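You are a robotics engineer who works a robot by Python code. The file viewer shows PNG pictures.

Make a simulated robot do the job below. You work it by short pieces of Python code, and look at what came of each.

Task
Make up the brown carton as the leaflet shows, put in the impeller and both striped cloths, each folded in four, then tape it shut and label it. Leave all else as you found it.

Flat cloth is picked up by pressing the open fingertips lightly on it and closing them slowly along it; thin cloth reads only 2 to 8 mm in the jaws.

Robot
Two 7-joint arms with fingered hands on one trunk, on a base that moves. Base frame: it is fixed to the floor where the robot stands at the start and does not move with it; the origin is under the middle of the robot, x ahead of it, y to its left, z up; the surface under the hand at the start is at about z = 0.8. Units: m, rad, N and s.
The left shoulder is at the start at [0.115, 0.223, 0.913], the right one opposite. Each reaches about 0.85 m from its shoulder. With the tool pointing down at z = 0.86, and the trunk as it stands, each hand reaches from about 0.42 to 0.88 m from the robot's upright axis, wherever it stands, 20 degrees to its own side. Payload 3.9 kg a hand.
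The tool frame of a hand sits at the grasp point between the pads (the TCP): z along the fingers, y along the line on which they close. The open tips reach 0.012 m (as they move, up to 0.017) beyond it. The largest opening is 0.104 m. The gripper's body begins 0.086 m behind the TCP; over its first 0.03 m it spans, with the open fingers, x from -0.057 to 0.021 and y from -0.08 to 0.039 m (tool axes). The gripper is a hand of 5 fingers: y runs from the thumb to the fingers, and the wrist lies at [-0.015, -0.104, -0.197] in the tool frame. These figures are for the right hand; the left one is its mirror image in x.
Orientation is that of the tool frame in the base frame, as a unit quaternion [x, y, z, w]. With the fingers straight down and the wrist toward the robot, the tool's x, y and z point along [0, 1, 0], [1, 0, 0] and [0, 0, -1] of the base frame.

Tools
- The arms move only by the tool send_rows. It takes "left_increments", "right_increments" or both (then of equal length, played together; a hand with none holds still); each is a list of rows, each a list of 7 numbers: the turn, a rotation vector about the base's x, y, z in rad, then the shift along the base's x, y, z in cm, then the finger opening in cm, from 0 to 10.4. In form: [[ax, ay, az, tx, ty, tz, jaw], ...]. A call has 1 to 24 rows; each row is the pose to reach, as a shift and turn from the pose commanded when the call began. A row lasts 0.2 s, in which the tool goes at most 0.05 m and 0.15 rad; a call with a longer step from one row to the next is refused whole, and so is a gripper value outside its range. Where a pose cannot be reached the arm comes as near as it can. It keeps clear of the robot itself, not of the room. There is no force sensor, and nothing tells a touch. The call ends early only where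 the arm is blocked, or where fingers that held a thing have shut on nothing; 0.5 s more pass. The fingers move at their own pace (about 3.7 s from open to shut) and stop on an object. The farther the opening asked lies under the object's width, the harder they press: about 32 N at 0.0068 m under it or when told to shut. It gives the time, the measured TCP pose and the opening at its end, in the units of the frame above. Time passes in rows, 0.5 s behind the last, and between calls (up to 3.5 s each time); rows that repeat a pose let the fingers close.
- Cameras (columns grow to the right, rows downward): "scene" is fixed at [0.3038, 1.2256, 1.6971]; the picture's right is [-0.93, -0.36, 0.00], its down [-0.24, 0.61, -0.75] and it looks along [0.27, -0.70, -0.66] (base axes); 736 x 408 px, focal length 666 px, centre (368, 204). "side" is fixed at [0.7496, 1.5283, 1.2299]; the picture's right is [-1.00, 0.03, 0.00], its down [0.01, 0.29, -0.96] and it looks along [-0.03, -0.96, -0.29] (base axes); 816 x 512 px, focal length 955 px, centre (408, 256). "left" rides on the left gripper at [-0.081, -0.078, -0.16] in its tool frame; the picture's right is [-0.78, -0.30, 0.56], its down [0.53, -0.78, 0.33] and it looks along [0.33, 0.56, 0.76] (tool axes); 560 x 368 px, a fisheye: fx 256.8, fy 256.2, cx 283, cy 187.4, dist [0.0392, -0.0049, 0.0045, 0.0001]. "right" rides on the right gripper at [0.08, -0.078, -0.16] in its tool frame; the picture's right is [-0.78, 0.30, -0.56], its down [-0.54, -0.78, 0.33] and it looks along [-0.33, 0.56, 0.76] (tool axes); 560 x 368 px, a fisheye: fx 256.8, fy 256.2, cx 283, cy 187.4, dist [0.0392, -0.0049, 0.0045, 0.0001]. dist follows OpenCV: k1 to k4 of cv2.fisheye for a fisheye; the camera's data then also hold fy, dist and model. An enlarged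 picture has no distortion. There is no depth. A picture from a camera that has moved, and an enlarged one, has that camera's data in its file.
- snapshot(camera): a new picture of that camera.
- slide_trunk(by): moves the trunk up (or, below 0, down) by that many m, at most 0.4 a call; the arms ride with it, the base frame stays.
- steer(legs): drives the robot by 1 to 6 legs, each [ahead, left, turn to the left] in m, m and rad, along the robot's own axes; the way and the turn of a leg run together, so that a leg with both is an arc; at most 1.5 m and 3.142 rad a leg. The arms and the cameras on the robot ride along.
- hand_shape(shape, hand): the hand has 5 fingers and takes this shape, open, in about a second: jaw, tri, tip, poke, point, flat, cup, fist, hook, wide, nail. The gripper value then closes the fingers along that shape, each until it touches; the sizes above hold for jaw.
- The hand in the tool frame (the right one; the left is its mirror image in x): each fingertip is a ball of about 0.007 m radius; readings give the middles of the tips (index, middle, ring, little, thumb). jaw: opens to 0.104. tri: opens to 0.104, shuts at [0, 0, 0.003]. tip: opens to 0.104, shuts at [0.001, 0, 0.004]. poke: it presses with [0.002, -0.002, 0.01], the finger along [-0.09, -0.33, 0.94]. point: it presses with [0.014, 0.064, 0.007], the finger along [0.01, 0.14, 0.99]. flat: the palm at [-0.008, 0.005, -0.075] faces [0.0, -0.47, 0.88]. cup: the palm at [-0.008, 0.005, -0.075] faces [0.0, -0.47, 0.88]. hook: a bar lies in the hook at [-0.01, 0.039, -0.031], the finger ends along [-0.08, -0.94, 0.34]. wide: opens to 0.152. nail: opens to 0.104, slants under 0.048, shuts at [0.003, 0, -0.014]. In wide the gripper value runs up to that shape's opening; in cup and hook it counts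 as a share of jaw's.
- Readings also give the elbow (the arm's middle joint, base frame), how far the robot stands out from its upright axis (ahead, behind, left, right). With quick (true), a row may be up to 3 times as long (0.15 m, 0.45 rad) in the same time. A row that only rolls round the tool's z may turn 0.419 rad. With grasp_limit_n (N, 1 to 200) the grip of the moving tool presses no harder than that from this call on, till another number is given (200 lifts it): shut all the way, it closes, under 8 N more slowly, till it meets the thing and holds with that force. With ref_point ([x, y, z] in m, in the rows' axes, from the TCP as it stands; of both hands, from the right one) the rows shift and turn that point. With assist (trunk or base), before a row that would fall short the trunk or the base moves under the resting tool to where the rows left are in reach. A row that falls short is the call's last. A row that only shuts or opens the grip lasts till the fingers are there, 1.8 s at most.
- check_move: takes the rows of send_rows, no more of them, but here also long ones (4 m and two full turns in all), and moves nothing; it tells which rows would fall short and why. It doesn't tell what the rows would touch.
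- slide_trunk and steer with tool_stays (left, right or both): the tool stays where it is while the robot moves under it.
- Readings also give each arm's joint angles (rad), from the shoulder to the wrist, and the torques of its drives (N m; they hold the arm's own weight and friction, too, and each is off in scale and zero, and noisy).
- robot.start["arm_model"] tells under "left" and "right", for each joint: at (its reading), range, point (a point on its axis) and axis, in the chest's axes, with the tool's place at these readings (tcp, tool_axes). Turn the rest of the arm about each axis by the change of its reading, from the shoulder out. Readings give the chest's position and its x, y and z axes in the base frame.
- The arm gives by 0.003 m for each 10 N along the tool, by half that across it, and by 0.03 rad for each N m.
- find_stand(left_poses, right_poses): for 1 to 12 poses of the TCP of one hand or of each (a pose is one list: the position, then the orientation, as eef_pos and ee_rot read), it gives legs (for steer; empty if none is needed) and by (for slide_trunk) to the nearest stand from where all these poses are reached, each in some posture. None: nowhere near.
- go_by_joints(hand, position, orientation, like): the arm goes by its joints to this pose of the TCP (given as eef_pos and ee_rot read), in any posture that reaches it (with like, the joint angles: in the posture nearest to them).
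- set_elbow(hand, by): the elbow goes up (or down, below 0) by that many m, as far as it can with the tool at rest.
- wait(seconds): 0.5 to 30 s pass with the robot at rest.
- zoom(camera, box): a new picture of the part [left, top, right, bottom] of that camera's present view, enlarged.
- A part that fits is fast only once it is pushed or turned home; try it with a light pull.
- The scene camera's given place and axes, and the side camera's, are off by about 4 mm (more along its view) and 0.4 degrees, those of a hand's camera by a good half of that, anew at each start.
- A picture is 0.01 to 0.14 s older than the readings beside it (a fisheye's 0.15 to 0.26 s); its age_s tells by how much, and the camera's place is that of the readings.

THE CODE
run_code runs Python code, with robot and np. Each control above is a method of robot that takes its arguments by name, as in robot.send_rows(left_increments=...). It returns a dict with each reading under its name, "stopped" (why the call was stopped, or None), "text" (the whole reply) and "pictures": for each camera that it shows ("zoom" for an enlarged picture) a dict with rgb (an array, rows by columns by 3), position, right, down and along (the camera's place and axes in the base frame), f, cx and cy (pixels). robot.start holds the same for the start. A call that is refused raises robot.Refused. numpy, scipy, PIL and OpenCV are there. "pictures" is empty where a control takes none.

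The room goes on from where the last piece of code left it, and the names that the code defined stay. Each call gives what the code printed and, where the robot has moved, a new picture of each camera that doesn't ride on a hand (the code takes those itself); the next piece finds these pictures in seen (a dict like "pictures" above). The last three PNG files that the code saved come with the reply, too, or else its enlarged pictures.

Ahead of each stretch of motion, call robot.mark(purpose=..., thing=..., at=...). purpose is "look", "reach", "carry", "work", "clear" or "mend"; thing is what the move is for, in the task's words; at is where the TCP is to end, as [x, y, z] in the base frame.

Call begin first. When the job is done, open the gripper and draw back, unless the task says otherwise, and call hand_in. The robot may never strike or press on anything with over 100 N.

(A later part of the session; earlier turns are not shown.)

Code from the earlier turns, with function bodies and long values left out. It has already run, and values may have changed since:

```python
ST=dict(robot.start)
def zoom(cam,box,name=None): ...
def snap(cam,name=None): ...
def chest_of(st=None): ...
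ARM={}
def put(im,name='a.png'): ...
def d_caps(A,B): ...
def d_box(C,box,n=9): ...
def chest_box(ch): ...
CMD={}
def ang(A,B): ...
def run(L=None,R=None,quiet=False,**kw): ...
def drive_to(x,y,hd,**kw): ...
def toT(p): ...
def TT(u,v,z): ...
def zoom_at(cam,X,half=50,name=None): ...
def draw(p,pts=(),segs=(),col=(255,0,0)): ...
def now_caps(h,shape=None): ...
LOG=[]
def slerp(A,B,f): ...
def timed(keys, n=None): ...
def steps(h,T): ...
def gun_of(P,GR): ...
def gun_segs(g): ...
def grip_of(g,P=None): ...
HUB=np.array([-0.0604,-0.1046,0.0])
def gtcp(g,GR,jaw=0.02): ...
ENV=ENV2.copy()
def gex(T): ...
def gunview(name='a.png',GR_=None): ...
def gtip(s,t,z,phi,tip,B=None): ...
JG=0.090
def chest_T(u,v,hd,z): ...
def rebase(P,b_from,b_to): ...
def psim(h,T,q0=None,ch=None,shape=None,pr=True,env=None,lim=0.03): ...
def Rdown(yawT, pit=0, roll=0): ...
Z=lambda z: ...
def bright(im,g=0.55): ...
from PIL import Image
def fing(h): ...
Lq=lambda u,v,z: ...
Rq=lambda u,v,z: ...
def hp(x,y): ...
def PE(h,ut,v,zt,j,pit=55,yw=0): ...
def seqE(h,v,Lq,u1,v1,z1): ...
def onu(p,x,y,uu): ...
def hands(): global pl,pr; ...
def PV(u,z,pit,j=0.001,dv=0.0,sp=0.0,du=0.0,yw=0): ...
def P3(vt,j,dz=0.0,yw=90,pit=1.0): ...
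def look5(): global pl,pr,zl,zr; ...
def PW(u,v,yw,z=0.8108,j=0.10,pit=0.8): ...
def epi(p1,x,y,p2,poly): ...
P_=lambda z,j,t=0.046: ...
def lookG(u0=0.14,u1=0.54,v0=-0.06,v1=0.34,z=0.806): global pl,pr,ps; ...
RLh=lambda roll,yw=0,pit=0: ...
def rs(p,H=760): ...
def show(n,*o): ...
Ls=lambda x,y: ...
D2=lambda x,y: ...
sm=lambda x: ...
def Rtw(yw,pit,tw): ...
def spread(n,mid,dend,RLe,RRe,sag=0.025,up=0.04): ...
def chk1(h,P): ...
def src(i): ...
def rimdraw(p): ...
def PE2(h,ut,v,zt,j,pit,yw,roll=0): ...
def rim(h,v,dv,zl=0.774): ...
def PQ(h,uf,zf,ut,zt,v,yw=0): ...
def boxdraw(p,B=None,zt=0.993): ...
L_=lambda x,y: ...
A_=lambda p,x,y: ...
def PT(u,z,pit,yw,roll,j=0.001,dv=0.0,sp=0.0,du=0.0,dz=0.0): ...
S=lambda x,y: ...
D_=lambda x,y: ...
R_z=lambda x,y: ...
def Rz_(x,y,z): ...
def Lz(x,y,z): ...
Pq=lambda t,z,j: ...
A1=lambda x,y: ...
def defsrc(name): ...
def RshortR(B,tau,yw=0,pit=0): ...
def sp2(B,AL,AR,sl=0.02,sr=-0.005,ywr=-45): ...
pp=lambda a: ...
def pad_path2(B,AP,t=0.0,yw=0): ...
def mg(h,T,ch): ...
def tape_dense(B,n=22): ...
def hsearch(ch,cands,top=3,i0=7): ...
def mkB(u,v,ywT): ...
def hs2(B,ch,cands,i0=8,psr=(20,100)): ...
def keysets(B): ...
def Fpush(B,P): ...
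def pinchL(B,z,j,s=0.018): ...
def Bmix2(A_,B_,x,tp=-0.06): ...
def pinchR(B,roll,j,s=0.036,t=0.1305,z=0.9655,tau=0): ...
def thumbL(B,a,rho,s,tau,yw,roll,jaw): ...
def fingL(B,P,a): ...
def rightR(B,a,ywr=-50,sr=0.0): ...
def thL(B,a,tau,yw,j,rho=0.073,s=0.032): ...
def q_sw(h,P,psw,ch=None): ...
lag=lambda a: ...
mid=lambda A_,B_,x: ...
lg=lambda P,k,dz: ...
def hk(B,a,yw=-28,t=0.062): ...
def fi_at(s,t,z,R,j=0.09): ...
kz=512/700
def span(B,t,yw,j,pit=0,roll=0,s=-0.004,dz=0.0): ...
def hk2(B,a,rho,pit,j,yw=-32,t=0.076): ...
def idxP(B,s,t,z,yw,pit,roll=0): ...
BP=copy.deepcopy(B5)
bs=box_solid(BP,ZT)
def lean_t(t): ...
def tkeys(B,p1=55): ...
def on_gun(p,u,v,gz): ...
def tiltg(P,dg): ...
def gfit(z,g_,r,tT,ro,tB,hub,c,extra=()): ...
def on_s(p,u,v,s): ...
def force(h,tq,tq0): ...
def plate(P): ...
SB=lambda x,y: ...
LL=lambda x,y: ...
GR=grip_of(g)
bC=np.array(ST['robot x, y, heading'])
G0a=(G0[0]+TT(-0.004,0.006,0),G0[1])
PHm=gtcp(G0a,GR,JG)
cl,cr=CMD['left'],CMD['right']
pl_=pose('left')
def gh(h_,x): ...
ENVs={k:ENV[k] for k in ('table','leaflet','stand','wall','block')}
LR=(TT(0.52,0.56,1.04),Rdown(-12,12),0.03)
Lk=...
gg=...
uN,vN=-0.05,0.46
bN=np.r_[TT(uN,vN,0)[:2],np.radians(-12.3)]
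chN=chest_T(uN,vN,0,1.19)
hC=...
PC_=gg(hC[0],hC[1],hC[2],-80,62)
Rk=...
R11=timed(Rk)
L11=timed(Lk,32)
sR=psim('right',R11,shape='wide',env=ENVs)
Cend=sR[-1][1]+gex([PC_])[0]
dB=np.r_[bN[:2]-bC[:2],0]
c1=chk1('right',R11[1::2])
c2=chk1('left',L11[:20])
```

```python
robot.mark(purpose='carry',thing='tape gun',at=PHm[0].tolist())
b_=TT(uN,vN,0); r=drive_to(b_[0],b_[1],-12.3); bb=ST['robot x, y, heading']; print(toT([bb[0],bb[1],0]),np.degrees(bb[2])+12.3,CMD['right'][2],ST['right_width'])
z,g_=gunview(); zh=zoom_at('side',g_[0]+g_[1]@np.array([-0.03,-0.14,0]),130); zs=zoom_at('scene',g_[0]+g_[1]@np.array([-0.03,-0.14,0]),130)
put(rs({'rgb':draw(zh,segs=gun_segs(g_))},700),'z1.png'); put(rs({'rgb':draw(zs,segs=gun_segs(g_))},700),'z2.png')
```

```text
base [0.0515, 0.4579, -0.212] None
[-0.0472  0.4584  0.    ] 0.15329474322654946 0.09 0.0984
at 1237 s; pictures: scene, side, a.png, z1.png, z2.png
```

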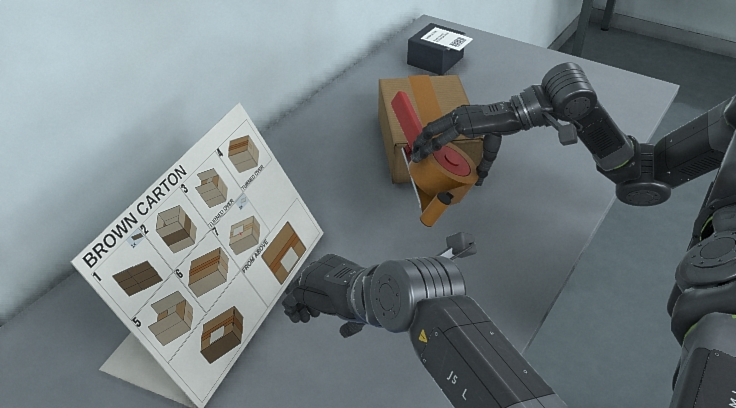

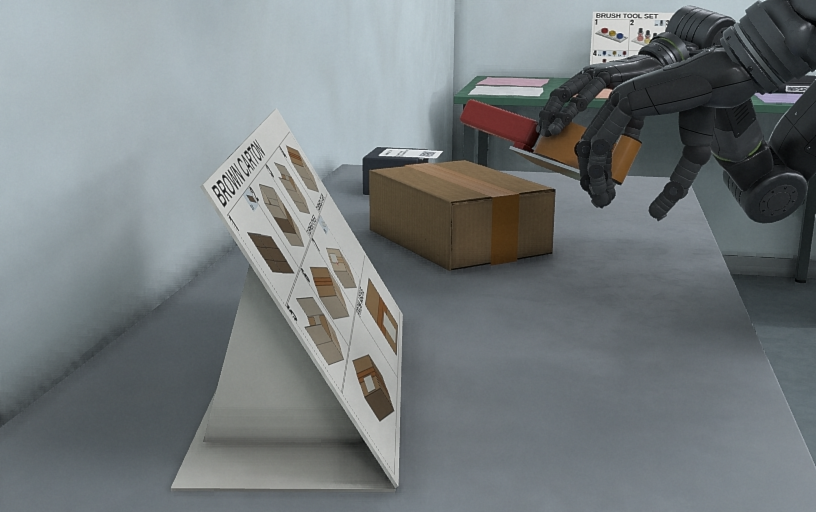

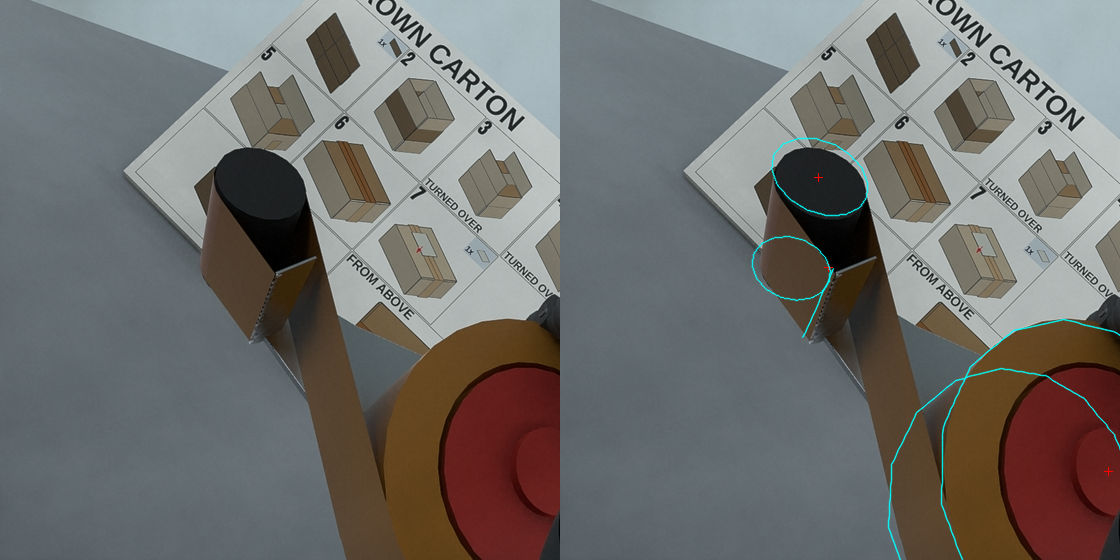

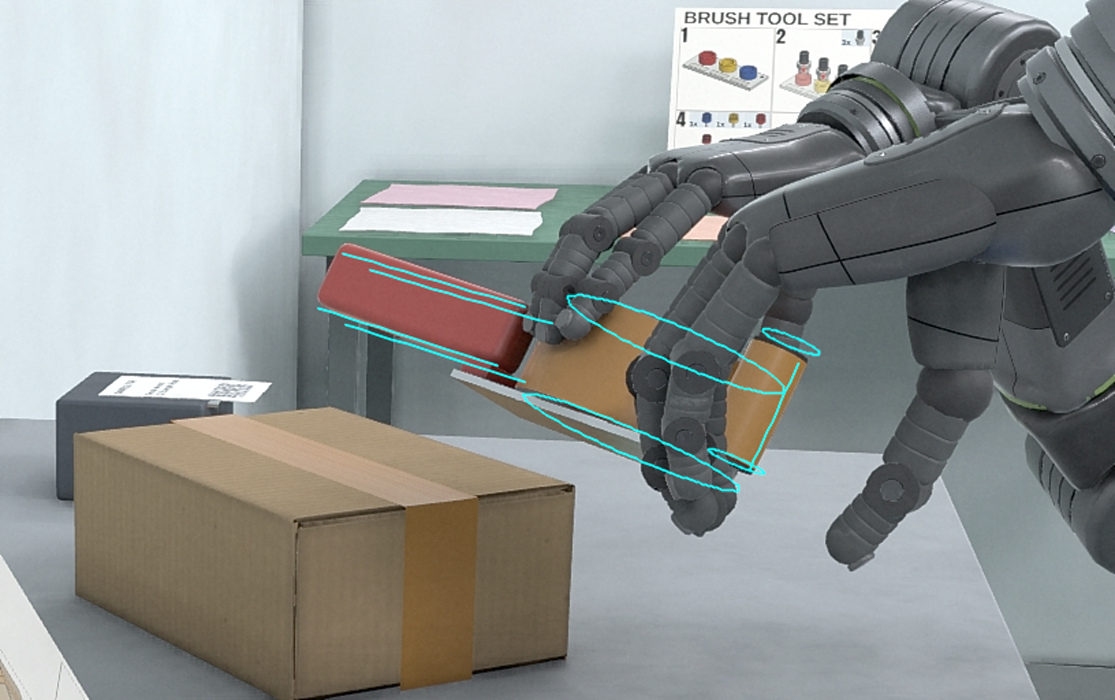

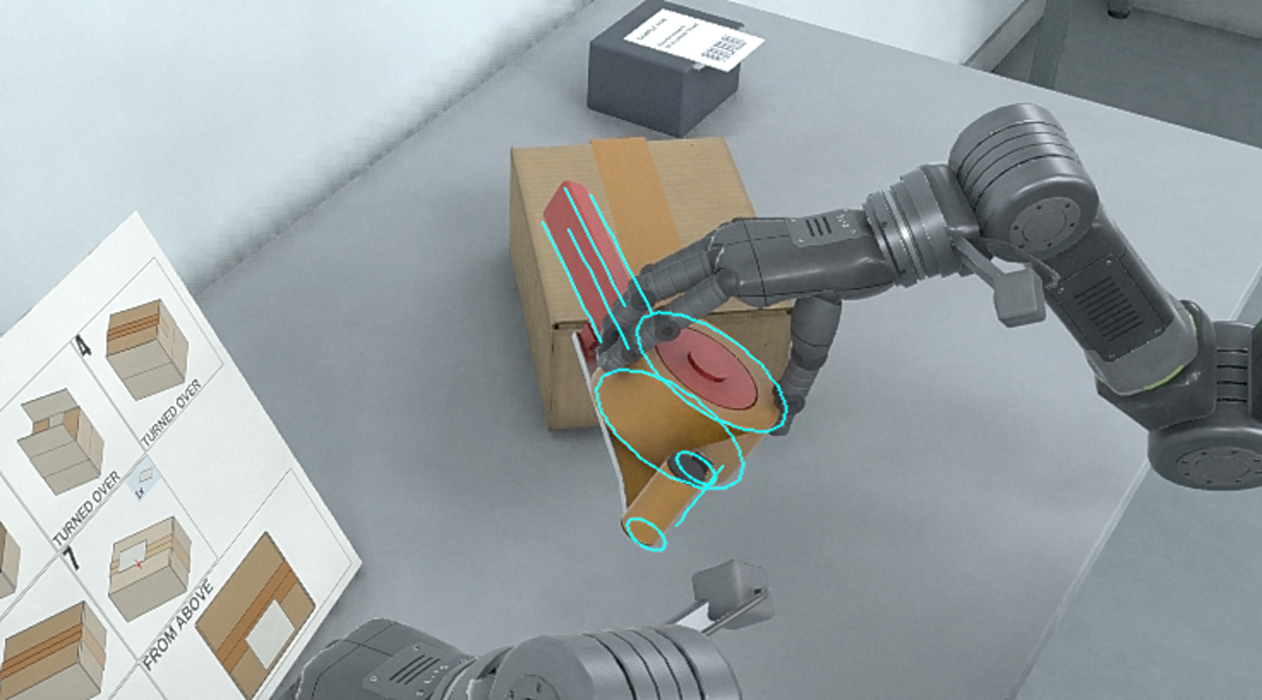

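```python
g=gfit(z,g_,(260,184),(277,273),(316,257),(251,342),(556,468),np.array([(441,466),(446,425),(465,393),(492,373),(522,365),(552,366),(447,507),(460,536),(472,553)],float),[(zh,'hEnd',331*kz,272*kz)]); GR=grip_of(g)
cr=(CMD['right'][0],CMD['right'][1],JG); gN=gun_of(cr,GR); hH=G0a[0]+G0a[1]@HUB
ghN=lambda h_,x:(lambda Rg:gtcp((h_-Rg@HUB,Rg),GR,JG))(slerp(gN[1],G0a[1],x))
Rd=timed([(0,cr),(6,ghN(hH+Z(0.10),0.62)),(11,ghN(hH+Z(0.035),1.0)),(14,ghN(hH+Z(0.008),1.0)),(17,ghN(hH+Z(0.0003),1.0))]); s2=psim('right',Rd,shape='wide',env=ENVs); LC=now_caps('left')
print('box',min(d_box(b_[1]+e,bs) for b_,e in zip(s2,gex(Rd))).round(3),'left',min(d_caps(b_[1]+e,LC) for b_,e in zip(s2,gex(Rd))).round(3),steps('right',Rd))
c=chk1('right',Rd); print(c)
if 'every' in c:
    try: run(None,Rd)
    except RuntimeError as e: print('stop',e)
    z,g_=gunview(); zh=zoom_at('side',g_[0]+g_[1]@np.array([-0.03,-0.10,0]),110); put(rs(zh,700),'z1.png'); print(LOG[-1]['right_joint torques'])
    l=snap('left'); r=snap('right'); put(np.hstack([rs(l,500),rs(r,500)]),'z2.png')
```

```text
gun res 1.6 1.43
roller [0.0769 0.4668 1.0241] lean -82.8 tilt(handle to far) 59.5 yaw -0.8
grip pos [-0.0621 -0.0954  0.013 ] rot xyz [  2.2   3.1 -16. ]
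right n 17 ikerr 0.0000 margin 0.20 (J6 row 9) elbow z min 0.908 q [ 0.5  -0.04 -0.72  1.74 -0.13 -1.7   0.83] {}
box 0.035 left 0.229 (np.float64(0.016), np.float64(0.124))
every row is in reach
left p [0.5372 0.742  1.0401] err mm [0.3 0.  0. ] deg [0. 0. 0.] w 0.0304 q [0.857, 1.7, -0.815, 2.18, 1.302, -0.737, 0.469]
right p [0.5003 0.3778 0.8439] err mm [ 0.2 -0.3  0.6] deg [ 0.  -0.2  0.2] w 0.0984 q [0.773, 0.19, -1.079, 1.756, 0.209, -1.684, 1.215]
[14.11, -2.04, 5.17, 5.03, -1.13, 0.59, 0.12]
at 1240 s; pictures: scene, side, a.png, z1.png, z2.png
```

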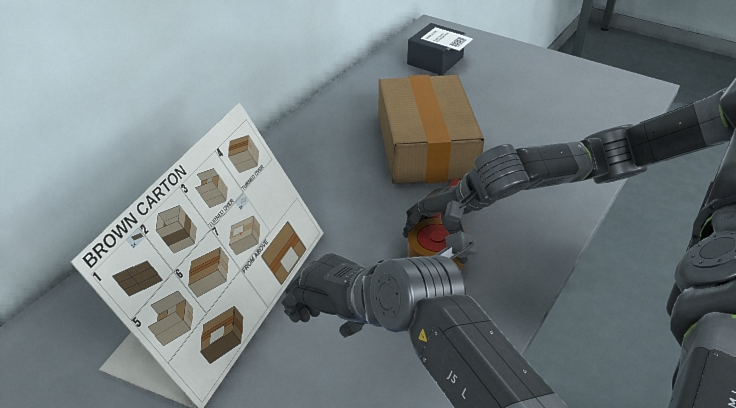

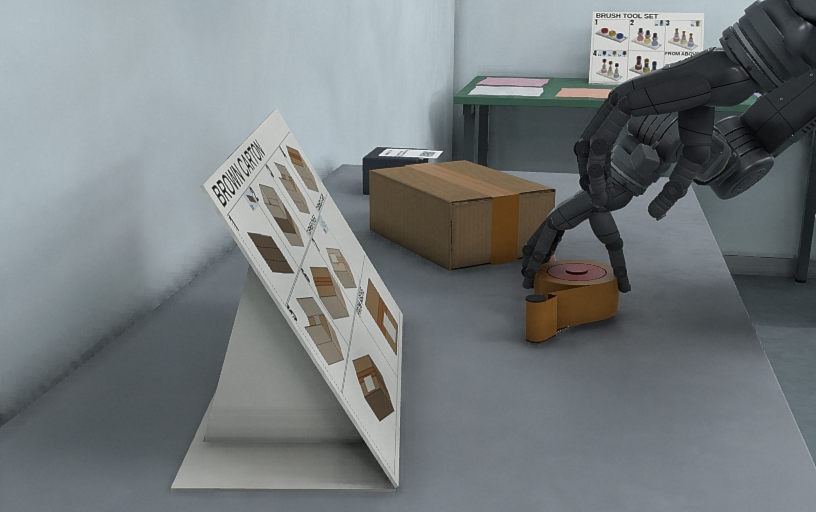

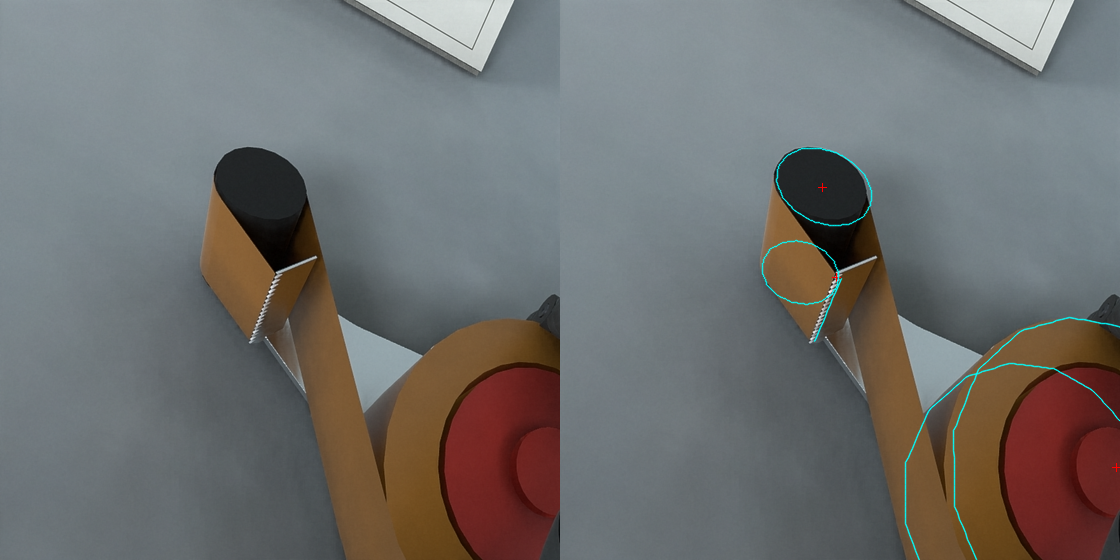

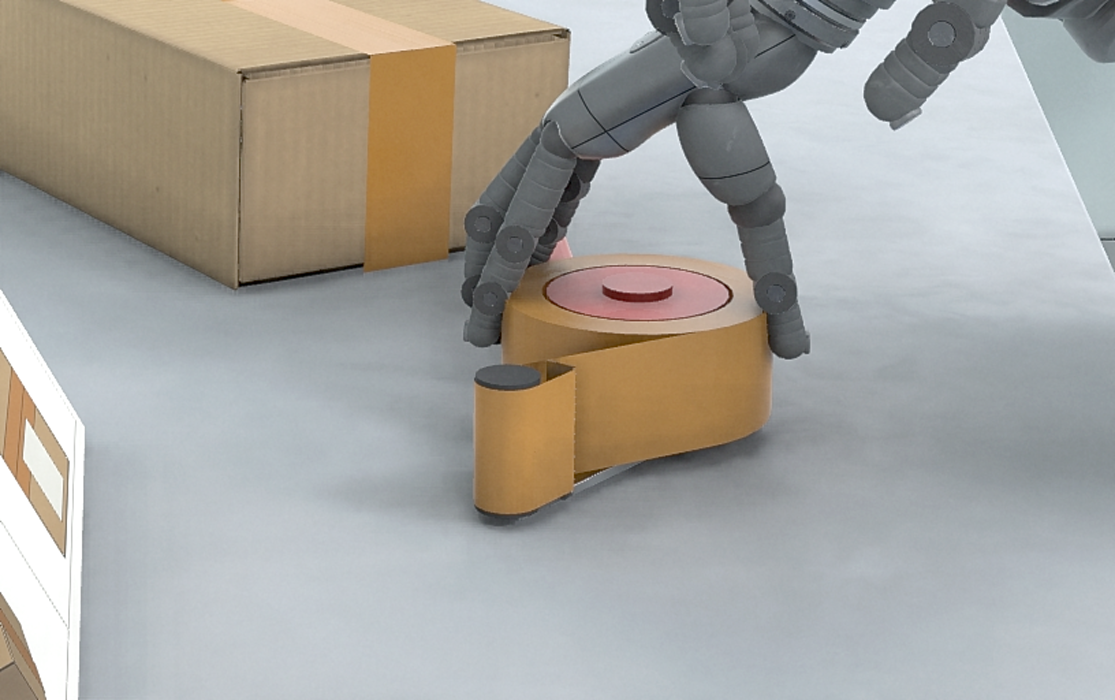

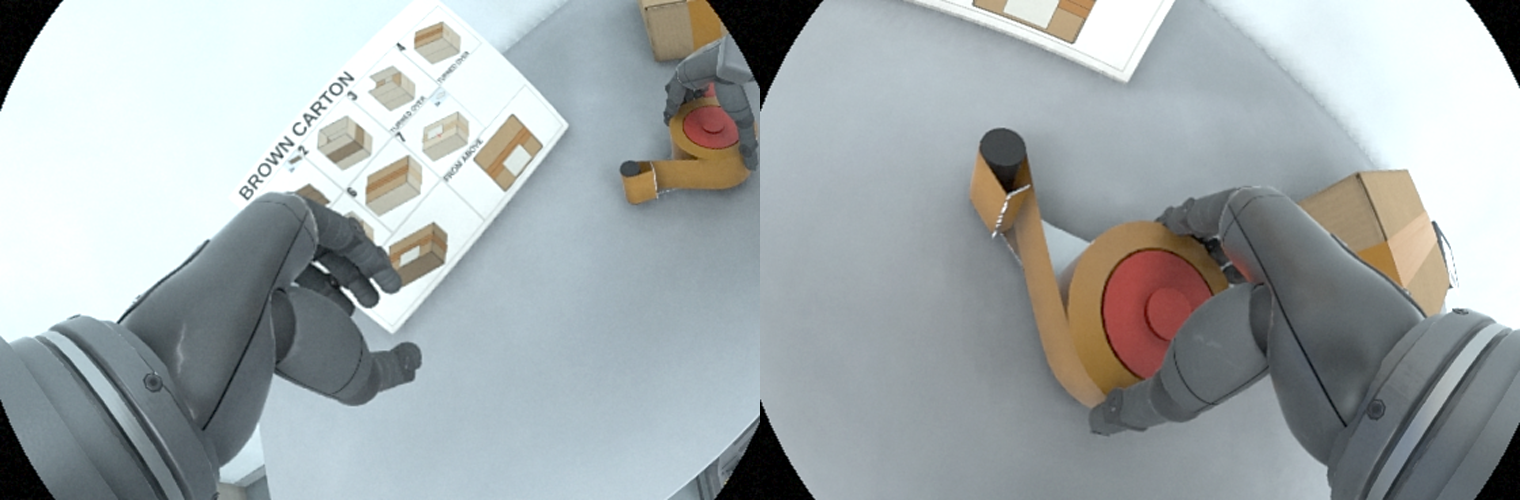

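```python
za=zoom('left',[335,72,410,147]); zb_=zoom('left',[295,55,365,125]); zc_=zoom('left',[275,155,340,220])
put(rs(za,1000),'z1.png'); put(np.hstack([rs(zb_,800),rs(zc_,800)]),'z2.png')
```

```text
at 1240 s; pictures: z1.png, z2.png
```

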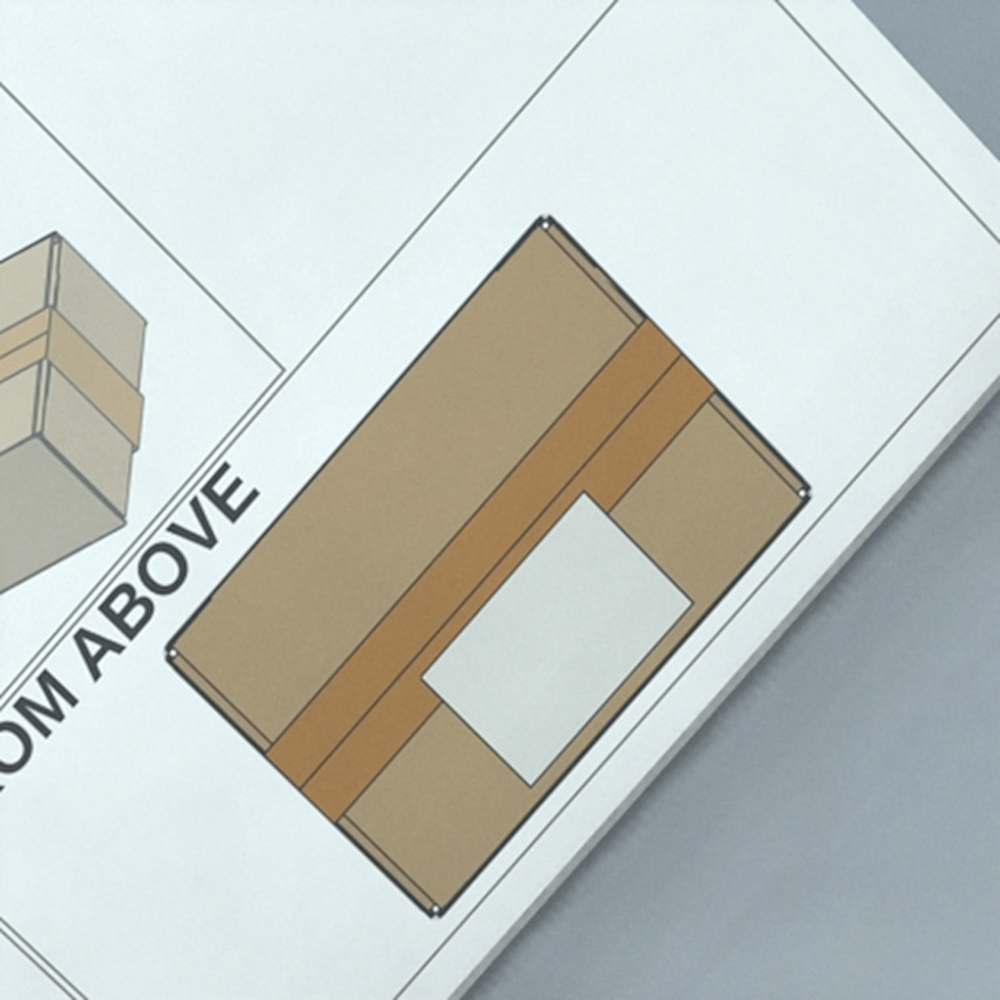

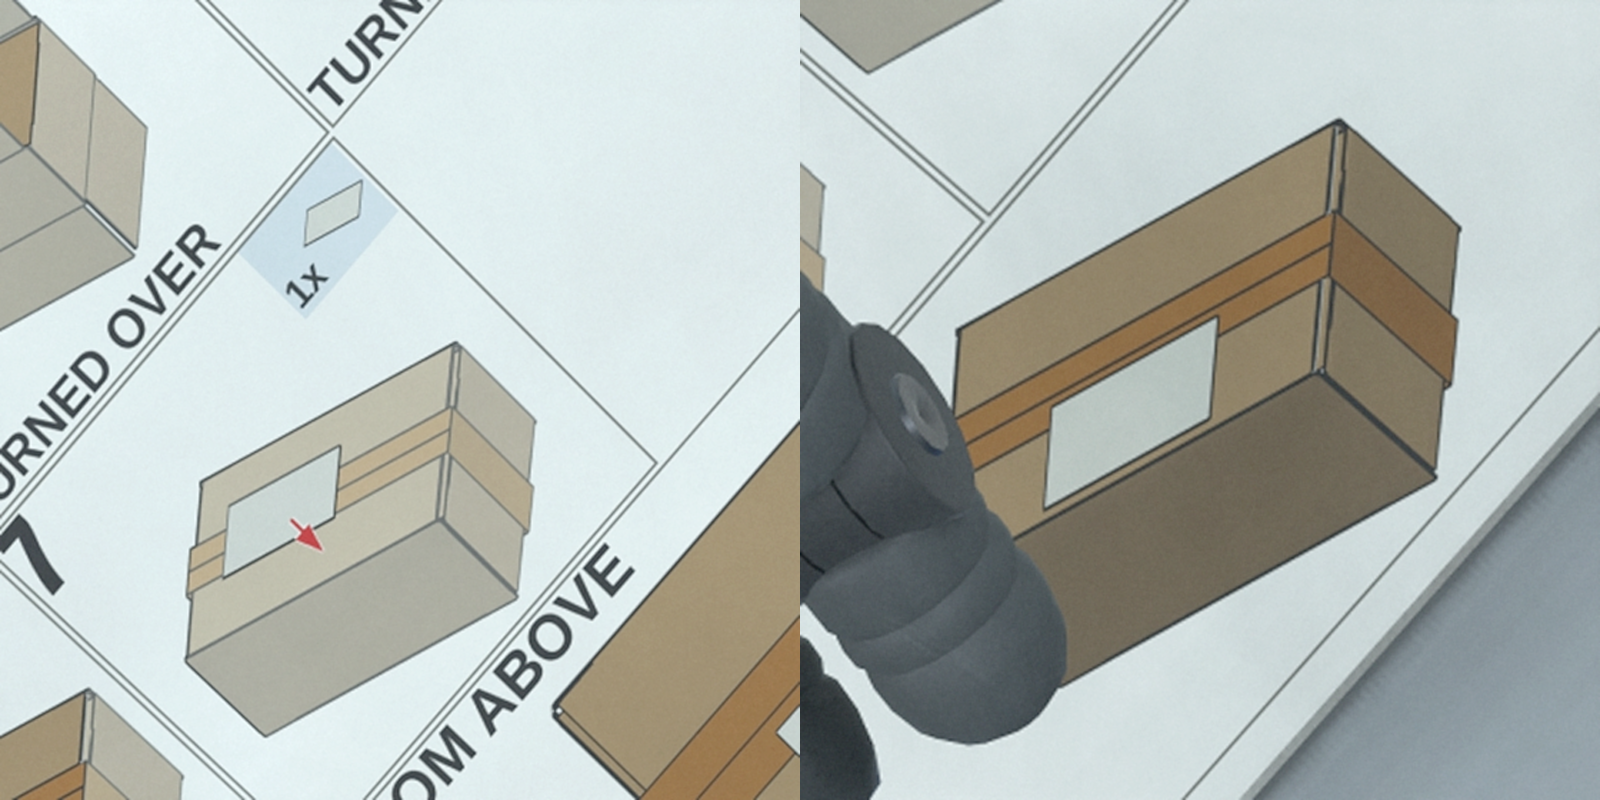

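```python
for n in ['path','run','chk1','psim','snap','zoom_at','show','hands','Rdown','Rnat','at_pt','shape','drive_to','timed','near','tips_tool']:
    try:
        print(defsrc(n)[:900]); print('---')
    except Exception as e:
        print(n,'ERR',e)
```

```text
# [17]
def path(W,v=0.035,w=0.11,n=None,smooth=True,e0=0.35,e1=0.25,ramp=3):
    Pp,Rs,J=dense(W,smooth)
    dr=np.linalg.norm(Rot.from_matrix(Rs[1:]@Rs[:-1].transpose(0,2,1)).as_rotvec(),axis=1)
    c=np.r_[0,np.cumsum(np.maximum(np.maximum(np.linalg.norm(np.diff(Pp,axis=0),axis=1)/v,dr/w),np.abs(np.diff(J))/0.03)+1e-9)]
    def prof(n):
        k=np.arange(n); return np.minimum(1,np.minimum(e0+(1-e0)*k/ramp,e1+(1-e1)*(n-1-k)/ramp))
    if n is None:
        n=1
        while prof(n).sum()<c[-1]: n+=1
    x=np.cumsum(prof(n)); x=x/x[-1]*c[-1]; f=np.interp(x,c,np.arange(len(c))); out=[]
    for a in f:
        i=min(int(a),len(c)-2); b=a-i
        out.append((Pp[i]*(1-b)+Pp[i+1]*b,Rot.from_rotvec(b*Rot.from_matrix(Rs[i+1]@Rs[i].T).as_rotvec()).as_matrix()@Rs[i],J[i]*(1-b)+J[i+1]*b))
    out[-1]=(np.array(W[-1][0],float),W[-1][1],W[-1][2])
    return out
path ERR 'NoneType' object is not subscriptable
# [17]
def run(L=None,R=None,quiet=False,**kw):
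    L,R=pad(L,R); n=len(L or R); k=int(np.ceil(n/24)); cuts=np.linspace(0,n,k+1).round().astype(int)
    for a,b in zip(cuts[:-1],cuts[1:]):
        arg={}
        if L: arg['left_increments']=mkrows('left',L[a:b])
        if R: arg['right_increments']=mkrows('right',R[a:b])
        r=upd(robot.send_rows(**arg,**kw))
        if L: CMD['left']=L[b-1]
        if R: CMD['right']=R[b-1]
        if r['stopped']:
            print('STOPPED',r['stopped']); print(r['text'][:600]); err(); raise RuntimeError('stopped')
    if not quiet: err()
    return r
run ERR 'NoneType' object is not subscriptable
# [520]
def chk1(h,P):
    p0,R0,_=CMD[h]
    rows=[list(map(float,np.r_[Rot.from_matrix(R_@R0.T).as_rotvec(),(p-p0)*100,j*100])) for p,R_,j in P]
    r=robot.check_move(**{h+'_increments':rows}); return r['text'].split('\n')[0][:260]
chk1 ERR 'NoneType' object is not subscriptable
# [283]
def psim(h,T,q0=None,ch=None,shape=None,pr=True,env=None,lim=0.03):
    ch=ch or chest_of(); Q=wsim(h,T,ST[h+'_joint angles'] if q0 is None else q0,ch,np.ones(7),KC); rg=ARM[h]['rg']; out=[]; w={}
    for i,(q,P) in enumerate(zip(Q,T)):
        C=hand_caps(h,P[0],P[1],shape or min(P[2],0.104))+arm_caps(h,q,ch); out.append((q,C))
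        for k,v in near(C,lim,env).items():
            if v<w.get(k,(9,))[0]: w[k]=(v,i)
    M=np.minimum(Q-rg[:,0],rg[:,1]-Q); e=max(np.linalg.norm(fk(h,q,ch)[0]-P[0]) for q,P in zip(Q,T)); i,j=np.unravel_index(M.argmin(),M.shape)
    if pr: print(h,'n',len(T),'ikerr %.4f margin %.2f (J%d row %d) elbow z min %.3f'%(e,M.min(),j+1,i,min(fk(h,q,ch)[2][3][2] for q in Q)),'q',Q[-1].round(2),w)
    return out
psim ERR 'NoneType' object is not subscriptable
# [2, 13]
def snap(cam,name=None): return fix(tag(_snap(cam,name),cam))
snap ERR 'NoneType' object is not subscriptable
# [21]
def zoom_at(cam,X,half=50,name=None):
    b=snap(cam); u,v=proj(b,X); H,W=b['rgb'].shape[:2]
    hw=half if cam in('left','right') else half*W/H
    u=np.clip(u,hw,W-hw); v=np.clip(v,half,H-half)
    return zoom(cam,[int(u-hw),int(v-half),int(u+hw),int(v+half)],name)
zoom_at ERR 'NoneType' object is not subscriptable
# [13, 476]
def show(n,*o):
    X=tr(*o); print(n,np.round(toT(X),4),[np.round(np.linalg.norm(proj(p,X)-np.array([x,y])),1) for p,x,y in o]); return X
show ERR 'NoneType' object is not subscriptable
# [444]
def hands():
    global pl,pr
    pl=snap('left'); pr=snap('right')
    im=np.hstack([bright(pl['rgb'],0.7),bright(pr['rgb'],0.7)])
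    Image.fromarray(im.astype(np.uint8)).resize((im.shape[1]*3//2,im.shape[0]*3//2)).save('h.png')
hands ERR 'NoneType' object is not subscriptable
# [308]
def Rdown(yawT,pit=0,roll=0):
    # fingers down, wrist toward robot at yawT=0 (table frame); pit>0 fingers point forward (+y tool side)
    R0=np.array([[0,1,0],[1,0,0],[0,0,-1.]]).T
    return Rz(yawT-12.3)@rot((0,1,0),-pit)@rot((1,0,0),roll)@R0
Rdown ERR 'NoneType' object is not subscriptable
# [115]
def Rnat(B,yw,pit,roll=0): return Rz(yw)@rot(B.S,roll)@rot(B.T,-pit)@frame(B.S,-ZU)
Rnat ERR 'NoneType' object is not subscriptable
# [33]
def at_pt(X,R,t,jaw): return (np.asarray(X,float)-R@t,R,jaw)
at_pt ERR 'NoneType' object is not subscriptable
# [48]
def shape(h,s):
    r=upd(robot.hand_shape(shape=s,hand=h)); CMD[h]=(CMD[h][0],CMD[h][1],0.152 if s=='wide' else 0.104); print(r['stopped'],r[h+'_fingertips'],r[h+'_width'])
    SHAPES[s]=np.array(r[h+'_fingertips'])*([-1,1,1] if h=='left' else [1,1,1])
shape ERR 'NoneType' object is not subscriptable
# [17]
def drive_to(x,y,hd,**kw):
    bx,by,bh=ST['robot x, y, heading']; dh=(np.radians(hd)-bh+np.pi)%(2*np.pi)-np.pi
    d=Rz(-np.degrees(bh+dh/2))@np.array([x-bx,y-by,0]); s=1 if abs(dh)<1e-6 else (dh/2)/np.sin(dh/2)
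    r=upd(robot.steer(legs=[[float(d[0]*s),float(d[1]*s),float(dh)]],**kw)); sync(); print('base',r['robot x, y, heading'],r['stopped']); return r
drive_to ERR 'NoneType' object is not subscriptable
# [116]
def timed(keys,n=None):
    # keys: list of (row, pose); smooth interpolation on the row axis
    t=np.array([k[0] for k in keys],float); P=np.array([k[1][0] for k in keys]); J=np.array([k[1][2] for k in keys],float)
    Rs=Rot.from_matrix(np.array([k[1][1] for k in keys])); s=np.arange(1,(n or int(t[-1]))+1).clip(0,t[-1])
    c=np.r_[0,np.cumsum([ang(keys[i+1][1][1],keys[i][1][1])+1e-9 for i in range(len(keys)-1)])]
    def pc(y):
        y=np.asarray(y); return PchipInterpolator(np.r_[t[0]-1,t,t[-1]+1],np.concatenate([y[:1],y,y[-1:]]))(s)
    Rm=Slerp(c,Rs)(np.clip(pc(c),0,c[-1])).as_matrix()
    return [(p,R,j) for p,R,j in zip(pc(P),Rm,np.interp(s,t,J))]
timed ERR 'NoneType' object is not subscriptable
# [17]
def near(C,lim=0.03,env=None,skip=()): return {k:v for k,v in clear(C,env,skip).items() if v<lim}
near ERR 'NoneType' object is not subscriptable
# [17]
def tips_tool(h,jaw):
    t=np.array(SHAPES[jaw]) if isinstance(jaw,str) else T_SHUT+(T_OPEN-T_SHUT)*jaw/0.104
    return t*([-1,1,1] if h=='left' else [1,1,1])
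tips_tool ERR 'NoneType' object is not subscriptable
at 1240 s; pictures: none, as the robot has not moved
```

```python
sc=snap('scene'); sd=snap('side')
Image.fromarray(bright(sc['rgb'],0.8).astype(np.uint8)).resize((1472,816),Image.LANCZOS).save('a.png')
Image.fromarray(bright(sd['rgb'],0.8).astype(np.uint8)).resize((1224,768),Image.LANCZOS).save('b.png')
hands()
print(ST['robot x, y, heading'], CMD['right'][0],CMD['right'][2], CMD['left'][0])
for n in ['hand_caps','arm_caps','clear','d_box','box_solid','chest_T','chest_of','rebase','wsim','lookG','topv']:
    try: defsrc(n)
    except Exception as e: print(n,'ERR',e)
```

```text
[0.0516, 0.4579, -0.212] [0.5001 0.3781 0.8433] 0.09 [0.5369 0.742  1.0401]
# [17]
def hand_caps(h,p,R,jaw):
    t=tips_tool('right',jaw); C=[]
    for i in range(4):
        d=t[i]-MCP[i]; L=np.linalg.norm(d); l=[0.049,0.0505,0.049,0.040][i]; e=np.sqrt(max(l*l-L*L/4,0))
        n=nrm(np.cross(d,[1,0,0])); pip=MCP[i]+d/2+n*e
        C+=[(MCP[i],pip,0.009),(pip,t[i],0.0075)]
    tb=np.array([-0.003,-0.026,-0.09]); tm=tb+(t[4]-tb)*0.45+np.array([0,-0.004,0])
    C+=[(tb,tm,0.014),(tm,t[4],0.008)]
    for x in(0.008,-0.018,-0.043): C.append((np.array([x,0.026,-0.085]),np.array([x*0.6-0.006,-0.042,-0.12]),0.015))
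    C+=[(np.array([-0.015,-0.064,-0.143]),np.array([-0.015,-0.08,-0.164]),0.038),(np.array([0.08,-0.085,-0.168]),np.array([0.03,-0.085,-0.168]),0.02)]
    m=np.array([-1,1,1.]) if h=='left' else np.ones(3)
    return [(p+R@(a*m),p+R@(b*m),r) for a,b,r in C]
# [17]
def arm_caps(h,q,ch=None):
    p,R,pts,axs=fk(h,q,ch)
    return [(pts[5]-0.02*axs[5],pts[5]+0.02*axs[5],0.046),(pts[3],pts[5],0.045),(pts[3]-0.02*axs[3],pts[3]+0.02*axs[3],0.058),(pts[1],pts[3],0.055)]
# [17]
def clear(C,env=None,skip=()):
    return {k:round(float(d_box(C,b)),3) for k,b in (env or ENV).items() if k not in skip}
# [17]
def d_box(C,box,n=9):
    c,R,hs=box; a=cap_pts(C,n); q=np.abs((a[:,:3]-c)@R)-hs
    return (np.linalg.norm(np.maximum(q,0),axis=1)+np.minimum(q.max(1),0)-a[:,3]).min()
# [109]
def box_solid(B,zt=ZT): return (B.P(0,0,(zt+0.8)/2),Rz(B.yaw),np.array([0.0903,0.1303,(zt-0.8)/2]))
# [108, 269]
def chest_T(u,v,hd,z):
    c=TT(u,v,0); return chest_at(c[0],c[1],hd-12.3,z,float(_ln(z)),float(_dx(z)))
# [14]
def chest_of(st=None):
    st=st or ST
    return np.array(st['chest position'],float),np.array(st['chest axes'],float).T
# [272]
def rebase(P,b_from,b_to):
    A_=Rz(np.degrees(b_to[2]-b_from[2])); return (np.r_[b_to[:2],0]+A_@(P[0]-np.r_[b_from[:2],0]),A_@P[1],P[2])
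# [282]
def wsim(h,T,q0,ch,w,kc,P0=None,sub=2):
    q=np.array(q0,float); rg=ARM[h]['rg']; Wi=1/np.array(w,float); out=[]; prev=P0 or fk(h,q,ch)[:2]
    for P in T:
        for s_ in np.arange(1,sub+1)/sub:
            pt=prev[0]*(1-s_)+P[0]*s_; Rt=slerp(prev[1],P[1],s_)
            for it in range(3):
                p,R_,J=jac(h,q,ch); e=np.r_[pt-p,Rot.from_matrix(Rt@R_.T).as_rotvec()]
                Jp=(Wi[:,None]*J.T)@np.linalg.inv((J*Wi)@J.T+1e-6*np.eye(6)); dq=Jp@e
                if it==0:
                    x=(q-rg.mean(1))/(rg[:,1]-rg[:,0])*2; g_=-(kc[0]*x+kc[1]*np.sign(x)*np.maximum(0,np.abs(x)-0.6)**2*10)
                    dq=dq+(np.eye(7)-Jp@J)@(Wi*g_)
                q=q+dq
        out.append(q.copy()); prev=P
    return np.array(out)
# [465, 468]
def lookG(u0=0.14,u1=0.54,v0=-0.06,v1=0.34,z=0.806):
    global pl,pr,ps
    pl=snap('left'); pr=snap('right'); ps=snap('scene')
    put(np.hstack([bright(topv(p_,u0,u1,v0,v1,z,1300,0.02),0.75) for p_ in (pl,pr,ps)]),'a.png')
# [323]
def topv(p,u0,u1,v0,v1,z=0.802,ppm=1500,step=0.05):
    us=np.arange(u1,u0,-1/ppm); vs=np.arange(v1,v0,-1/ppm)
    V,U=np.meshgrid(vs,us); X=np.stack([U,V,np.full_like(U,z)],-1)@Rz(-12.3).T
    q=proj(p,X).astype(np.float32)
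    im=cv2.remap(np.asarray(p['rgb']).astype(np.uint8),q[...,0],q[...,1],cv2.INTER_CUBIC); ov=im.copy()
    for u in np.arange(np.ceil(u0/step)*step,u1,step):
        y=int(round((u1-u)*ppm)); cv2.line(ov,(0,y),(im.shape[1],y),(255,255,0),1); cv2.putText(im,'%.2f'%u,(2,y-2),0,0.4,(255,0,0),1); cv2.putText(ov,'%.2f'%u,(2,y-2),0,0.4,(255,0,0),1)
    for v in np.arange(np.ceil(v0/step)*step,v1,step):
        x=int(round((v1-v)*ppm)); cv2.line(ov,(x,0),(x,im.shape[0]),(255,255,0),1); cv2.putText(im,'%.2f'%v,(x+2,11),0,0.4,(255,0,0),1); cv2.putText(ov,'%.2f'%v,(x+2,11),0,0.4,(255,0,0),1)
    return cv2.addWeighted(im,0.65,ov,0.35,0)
at 1240 s; pictures: a.png, b.png, h.png
```

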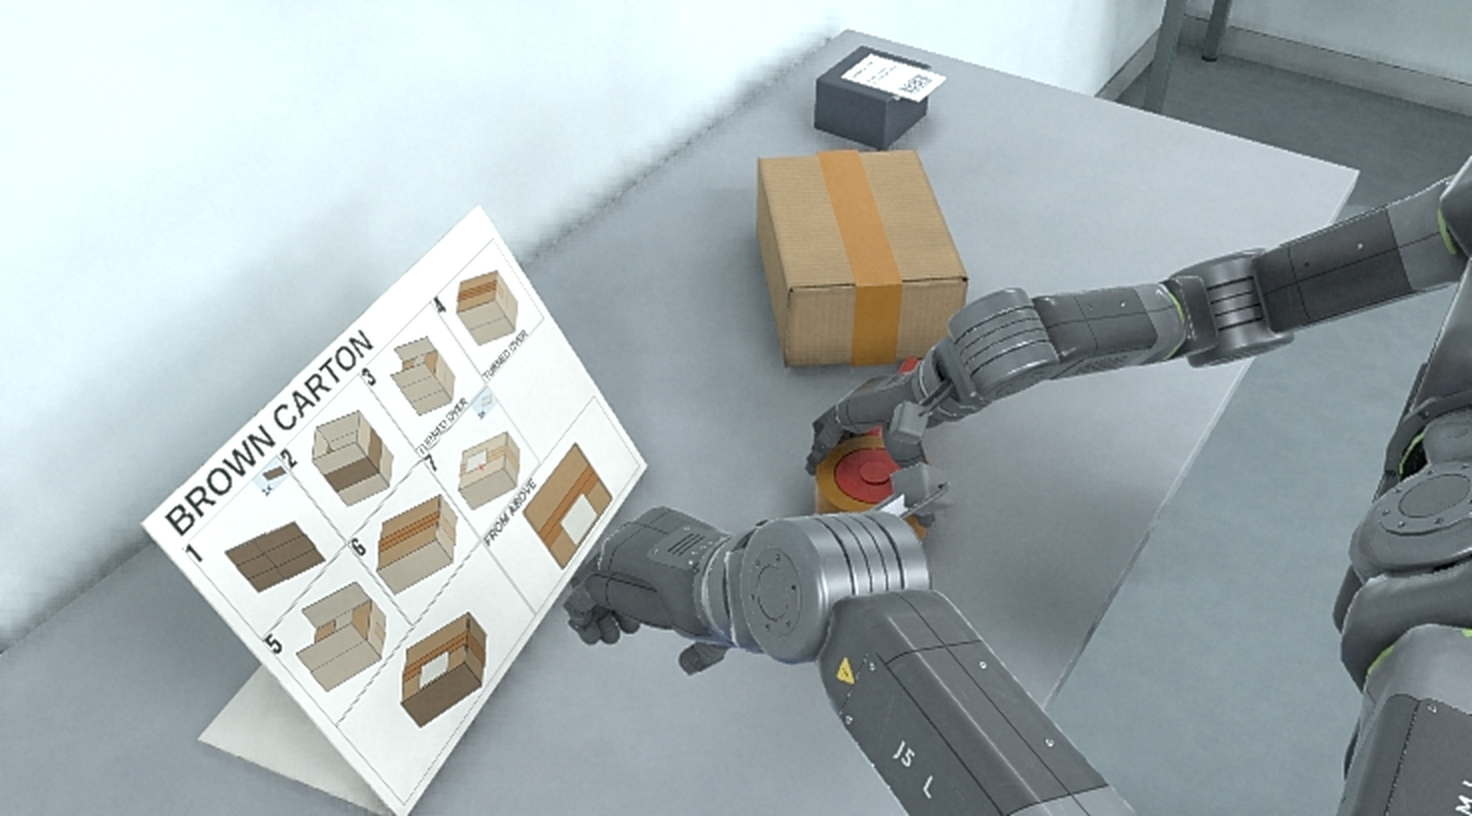

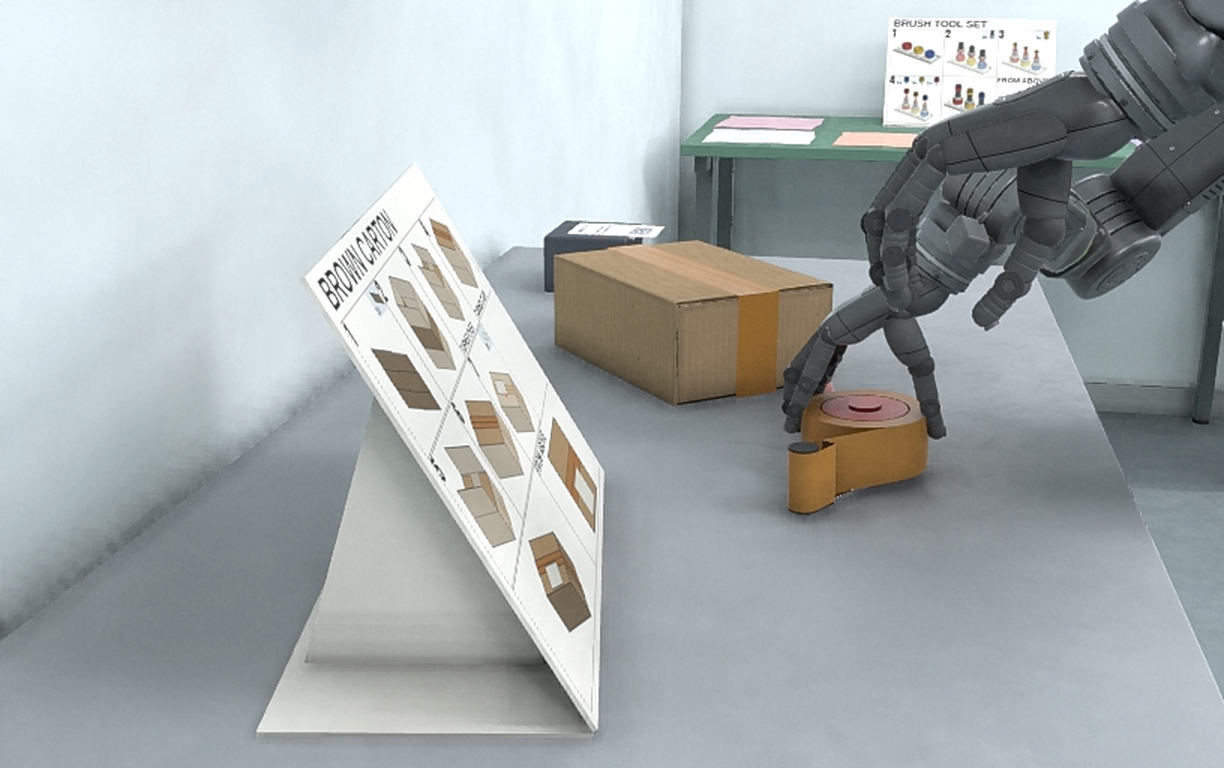

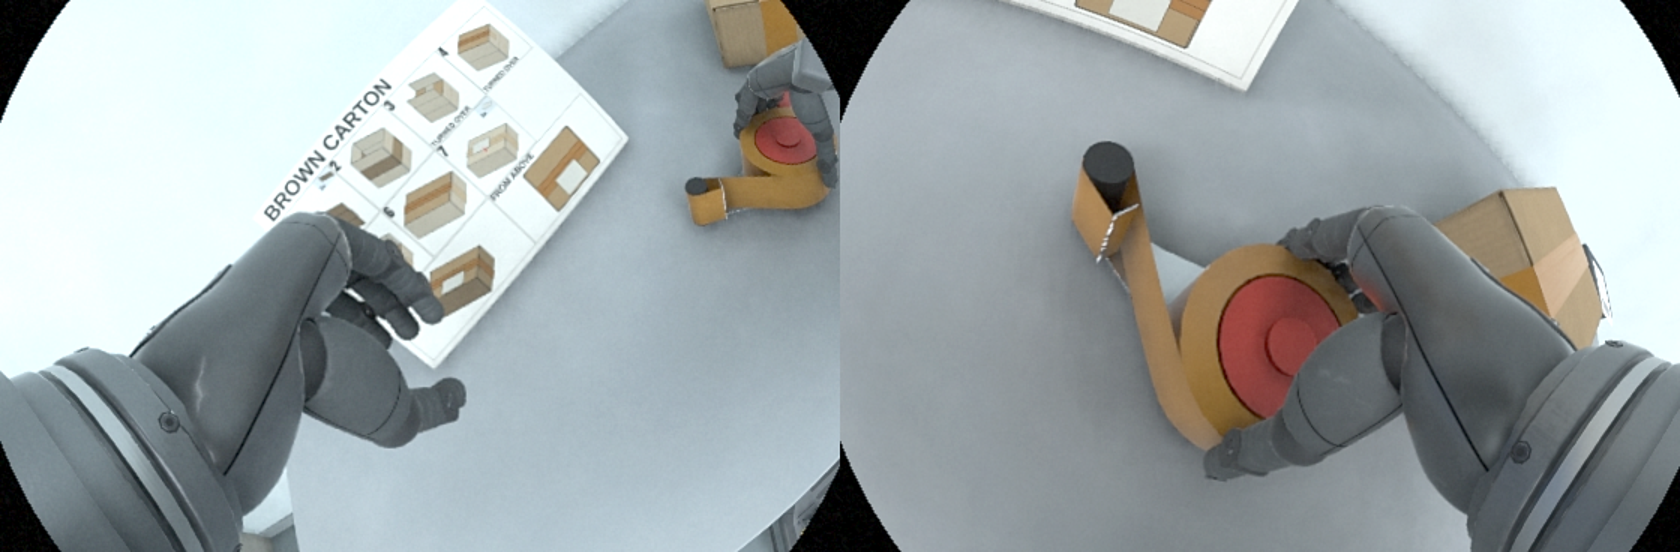

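```python
LC=TT(0.748,-0.188,0.8745)
z1=zoom_at('scene',LC+Z(-0.02),36); z2=zoom_at('side',LC+Z(-0.02),42)
put(rs(z1,700)['rgb'] if isinstance(rs(z1,700),dict) else rs(z1,700),'a.png'); put(rs(z2,700)['rgb'] if isinstance(rs(z2,700),dict) else rs(z2,700),'b.png')
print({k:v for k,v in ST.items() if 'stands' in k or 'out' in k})
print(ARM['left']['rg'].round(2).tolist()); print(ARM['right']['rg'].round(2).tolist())
for n in ['ik_all','q_sw','plan','mg','chest_box','fk']:
    try: defsrc(n)
    except Exception as e: print(n,'ERR',e)
print({k:(toT(v[0]).round(3),v[2].round(3)) for k,v in ENVs.items()})
```

```text
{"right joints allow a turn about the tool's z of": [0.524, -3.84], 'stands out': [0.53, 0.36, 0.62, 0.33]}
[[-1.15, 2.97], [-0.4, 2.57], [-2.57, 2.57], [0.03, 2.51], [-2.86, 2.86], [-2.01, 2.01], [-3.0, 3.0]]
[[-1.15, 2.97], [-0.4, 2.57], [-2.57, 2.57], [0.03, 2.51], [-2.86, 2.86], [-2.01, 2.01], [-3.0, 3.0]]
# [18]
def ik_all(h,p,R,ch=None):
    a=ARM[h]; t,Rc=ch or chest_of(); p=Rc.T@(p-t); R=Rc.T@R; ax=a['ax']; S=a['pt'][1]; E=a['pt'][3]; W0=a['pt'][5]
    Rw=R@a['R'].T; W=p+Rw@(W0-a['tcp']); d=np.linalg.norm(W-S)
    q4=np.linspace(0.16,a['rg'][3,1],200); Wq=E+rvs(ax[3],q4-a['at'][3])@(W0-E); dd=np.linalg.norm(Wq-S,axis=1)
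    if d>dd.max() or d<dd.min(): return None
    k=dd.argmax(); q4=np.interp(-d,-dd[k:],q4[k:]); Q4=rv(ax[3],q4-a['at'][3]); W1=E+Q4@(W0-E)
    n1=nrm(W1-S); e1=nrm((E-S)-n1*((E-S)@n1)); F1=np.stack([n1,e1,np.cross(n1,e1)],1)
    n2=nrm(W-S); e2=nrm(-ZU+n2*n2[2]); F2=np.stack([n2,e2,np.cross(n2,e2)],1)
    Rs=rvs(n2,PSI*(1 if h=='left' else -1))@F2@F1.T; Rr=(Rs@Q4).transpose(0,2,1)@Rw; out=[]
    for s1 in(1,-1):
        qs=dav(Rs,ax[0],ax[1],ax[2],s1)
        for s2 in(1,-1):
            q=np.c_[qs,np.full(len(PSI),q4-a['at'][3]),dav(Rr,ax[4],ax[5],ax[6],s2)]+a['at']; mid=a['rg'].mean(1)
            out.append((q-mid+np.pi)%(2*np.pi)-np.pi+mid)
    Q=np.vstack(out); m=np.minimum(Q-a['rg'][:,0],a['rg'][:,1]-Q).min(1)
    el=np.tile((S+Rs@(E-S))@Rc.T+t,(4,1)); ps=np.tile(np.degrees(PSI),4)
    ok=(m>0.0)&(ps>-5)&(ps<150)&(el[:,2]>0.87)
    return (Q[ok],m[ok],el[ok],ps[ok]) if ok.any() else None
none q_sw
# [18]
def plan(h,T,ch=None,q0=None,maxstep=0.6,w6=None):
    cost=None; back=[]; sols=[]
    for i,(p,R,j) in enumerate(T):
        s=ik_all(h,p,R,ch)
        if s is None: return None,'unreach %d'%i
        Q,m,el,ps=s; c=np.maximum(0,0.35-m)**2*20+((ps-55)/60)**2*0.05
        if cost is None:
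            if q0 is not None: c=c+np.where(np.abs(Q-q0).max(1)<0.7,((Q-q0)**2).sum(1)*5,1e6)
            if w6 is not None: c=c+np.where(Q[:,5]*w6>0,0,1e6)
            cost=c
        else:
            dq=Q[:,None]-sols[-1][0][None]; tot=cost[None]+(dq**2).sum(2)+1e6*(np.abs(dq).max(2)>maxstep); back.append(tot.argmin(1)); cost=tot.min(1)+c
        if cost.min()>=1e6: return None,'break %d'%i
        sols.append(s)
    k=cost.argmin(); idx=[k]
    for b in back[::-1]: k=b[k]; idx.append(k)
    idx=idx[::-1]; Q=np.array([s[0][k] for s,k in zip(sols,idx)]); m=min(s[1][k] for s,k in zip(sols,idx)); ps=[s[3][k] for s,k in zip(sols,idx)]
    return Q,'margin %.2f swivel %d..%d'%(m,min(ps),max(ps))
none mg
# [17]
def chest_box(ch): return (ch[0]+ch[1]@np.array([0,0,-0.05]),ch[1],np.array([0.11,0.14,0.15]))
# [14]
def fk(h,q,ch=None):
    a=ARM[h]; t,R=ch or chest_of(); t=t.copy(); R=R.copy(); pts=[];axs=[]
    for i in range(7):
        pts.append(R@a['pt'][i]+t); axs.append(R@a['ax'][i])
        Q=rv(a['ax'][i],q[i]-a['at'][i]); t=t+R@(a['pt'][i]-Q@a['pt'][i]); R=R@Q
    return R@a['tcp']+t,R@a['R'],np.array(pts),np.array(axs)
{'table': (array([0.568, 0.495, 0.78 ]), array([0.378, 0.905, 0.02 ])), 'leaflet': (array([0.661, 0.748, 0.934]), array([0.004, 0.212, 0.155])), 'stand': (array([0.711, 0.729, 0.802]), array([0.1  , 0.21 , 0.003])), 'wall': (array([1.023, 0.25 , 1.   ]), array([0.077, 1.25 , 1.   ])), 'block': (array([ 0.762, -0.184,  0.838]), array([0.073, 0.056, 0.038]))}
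at 1240 s; pictures: a.png, b.png
```

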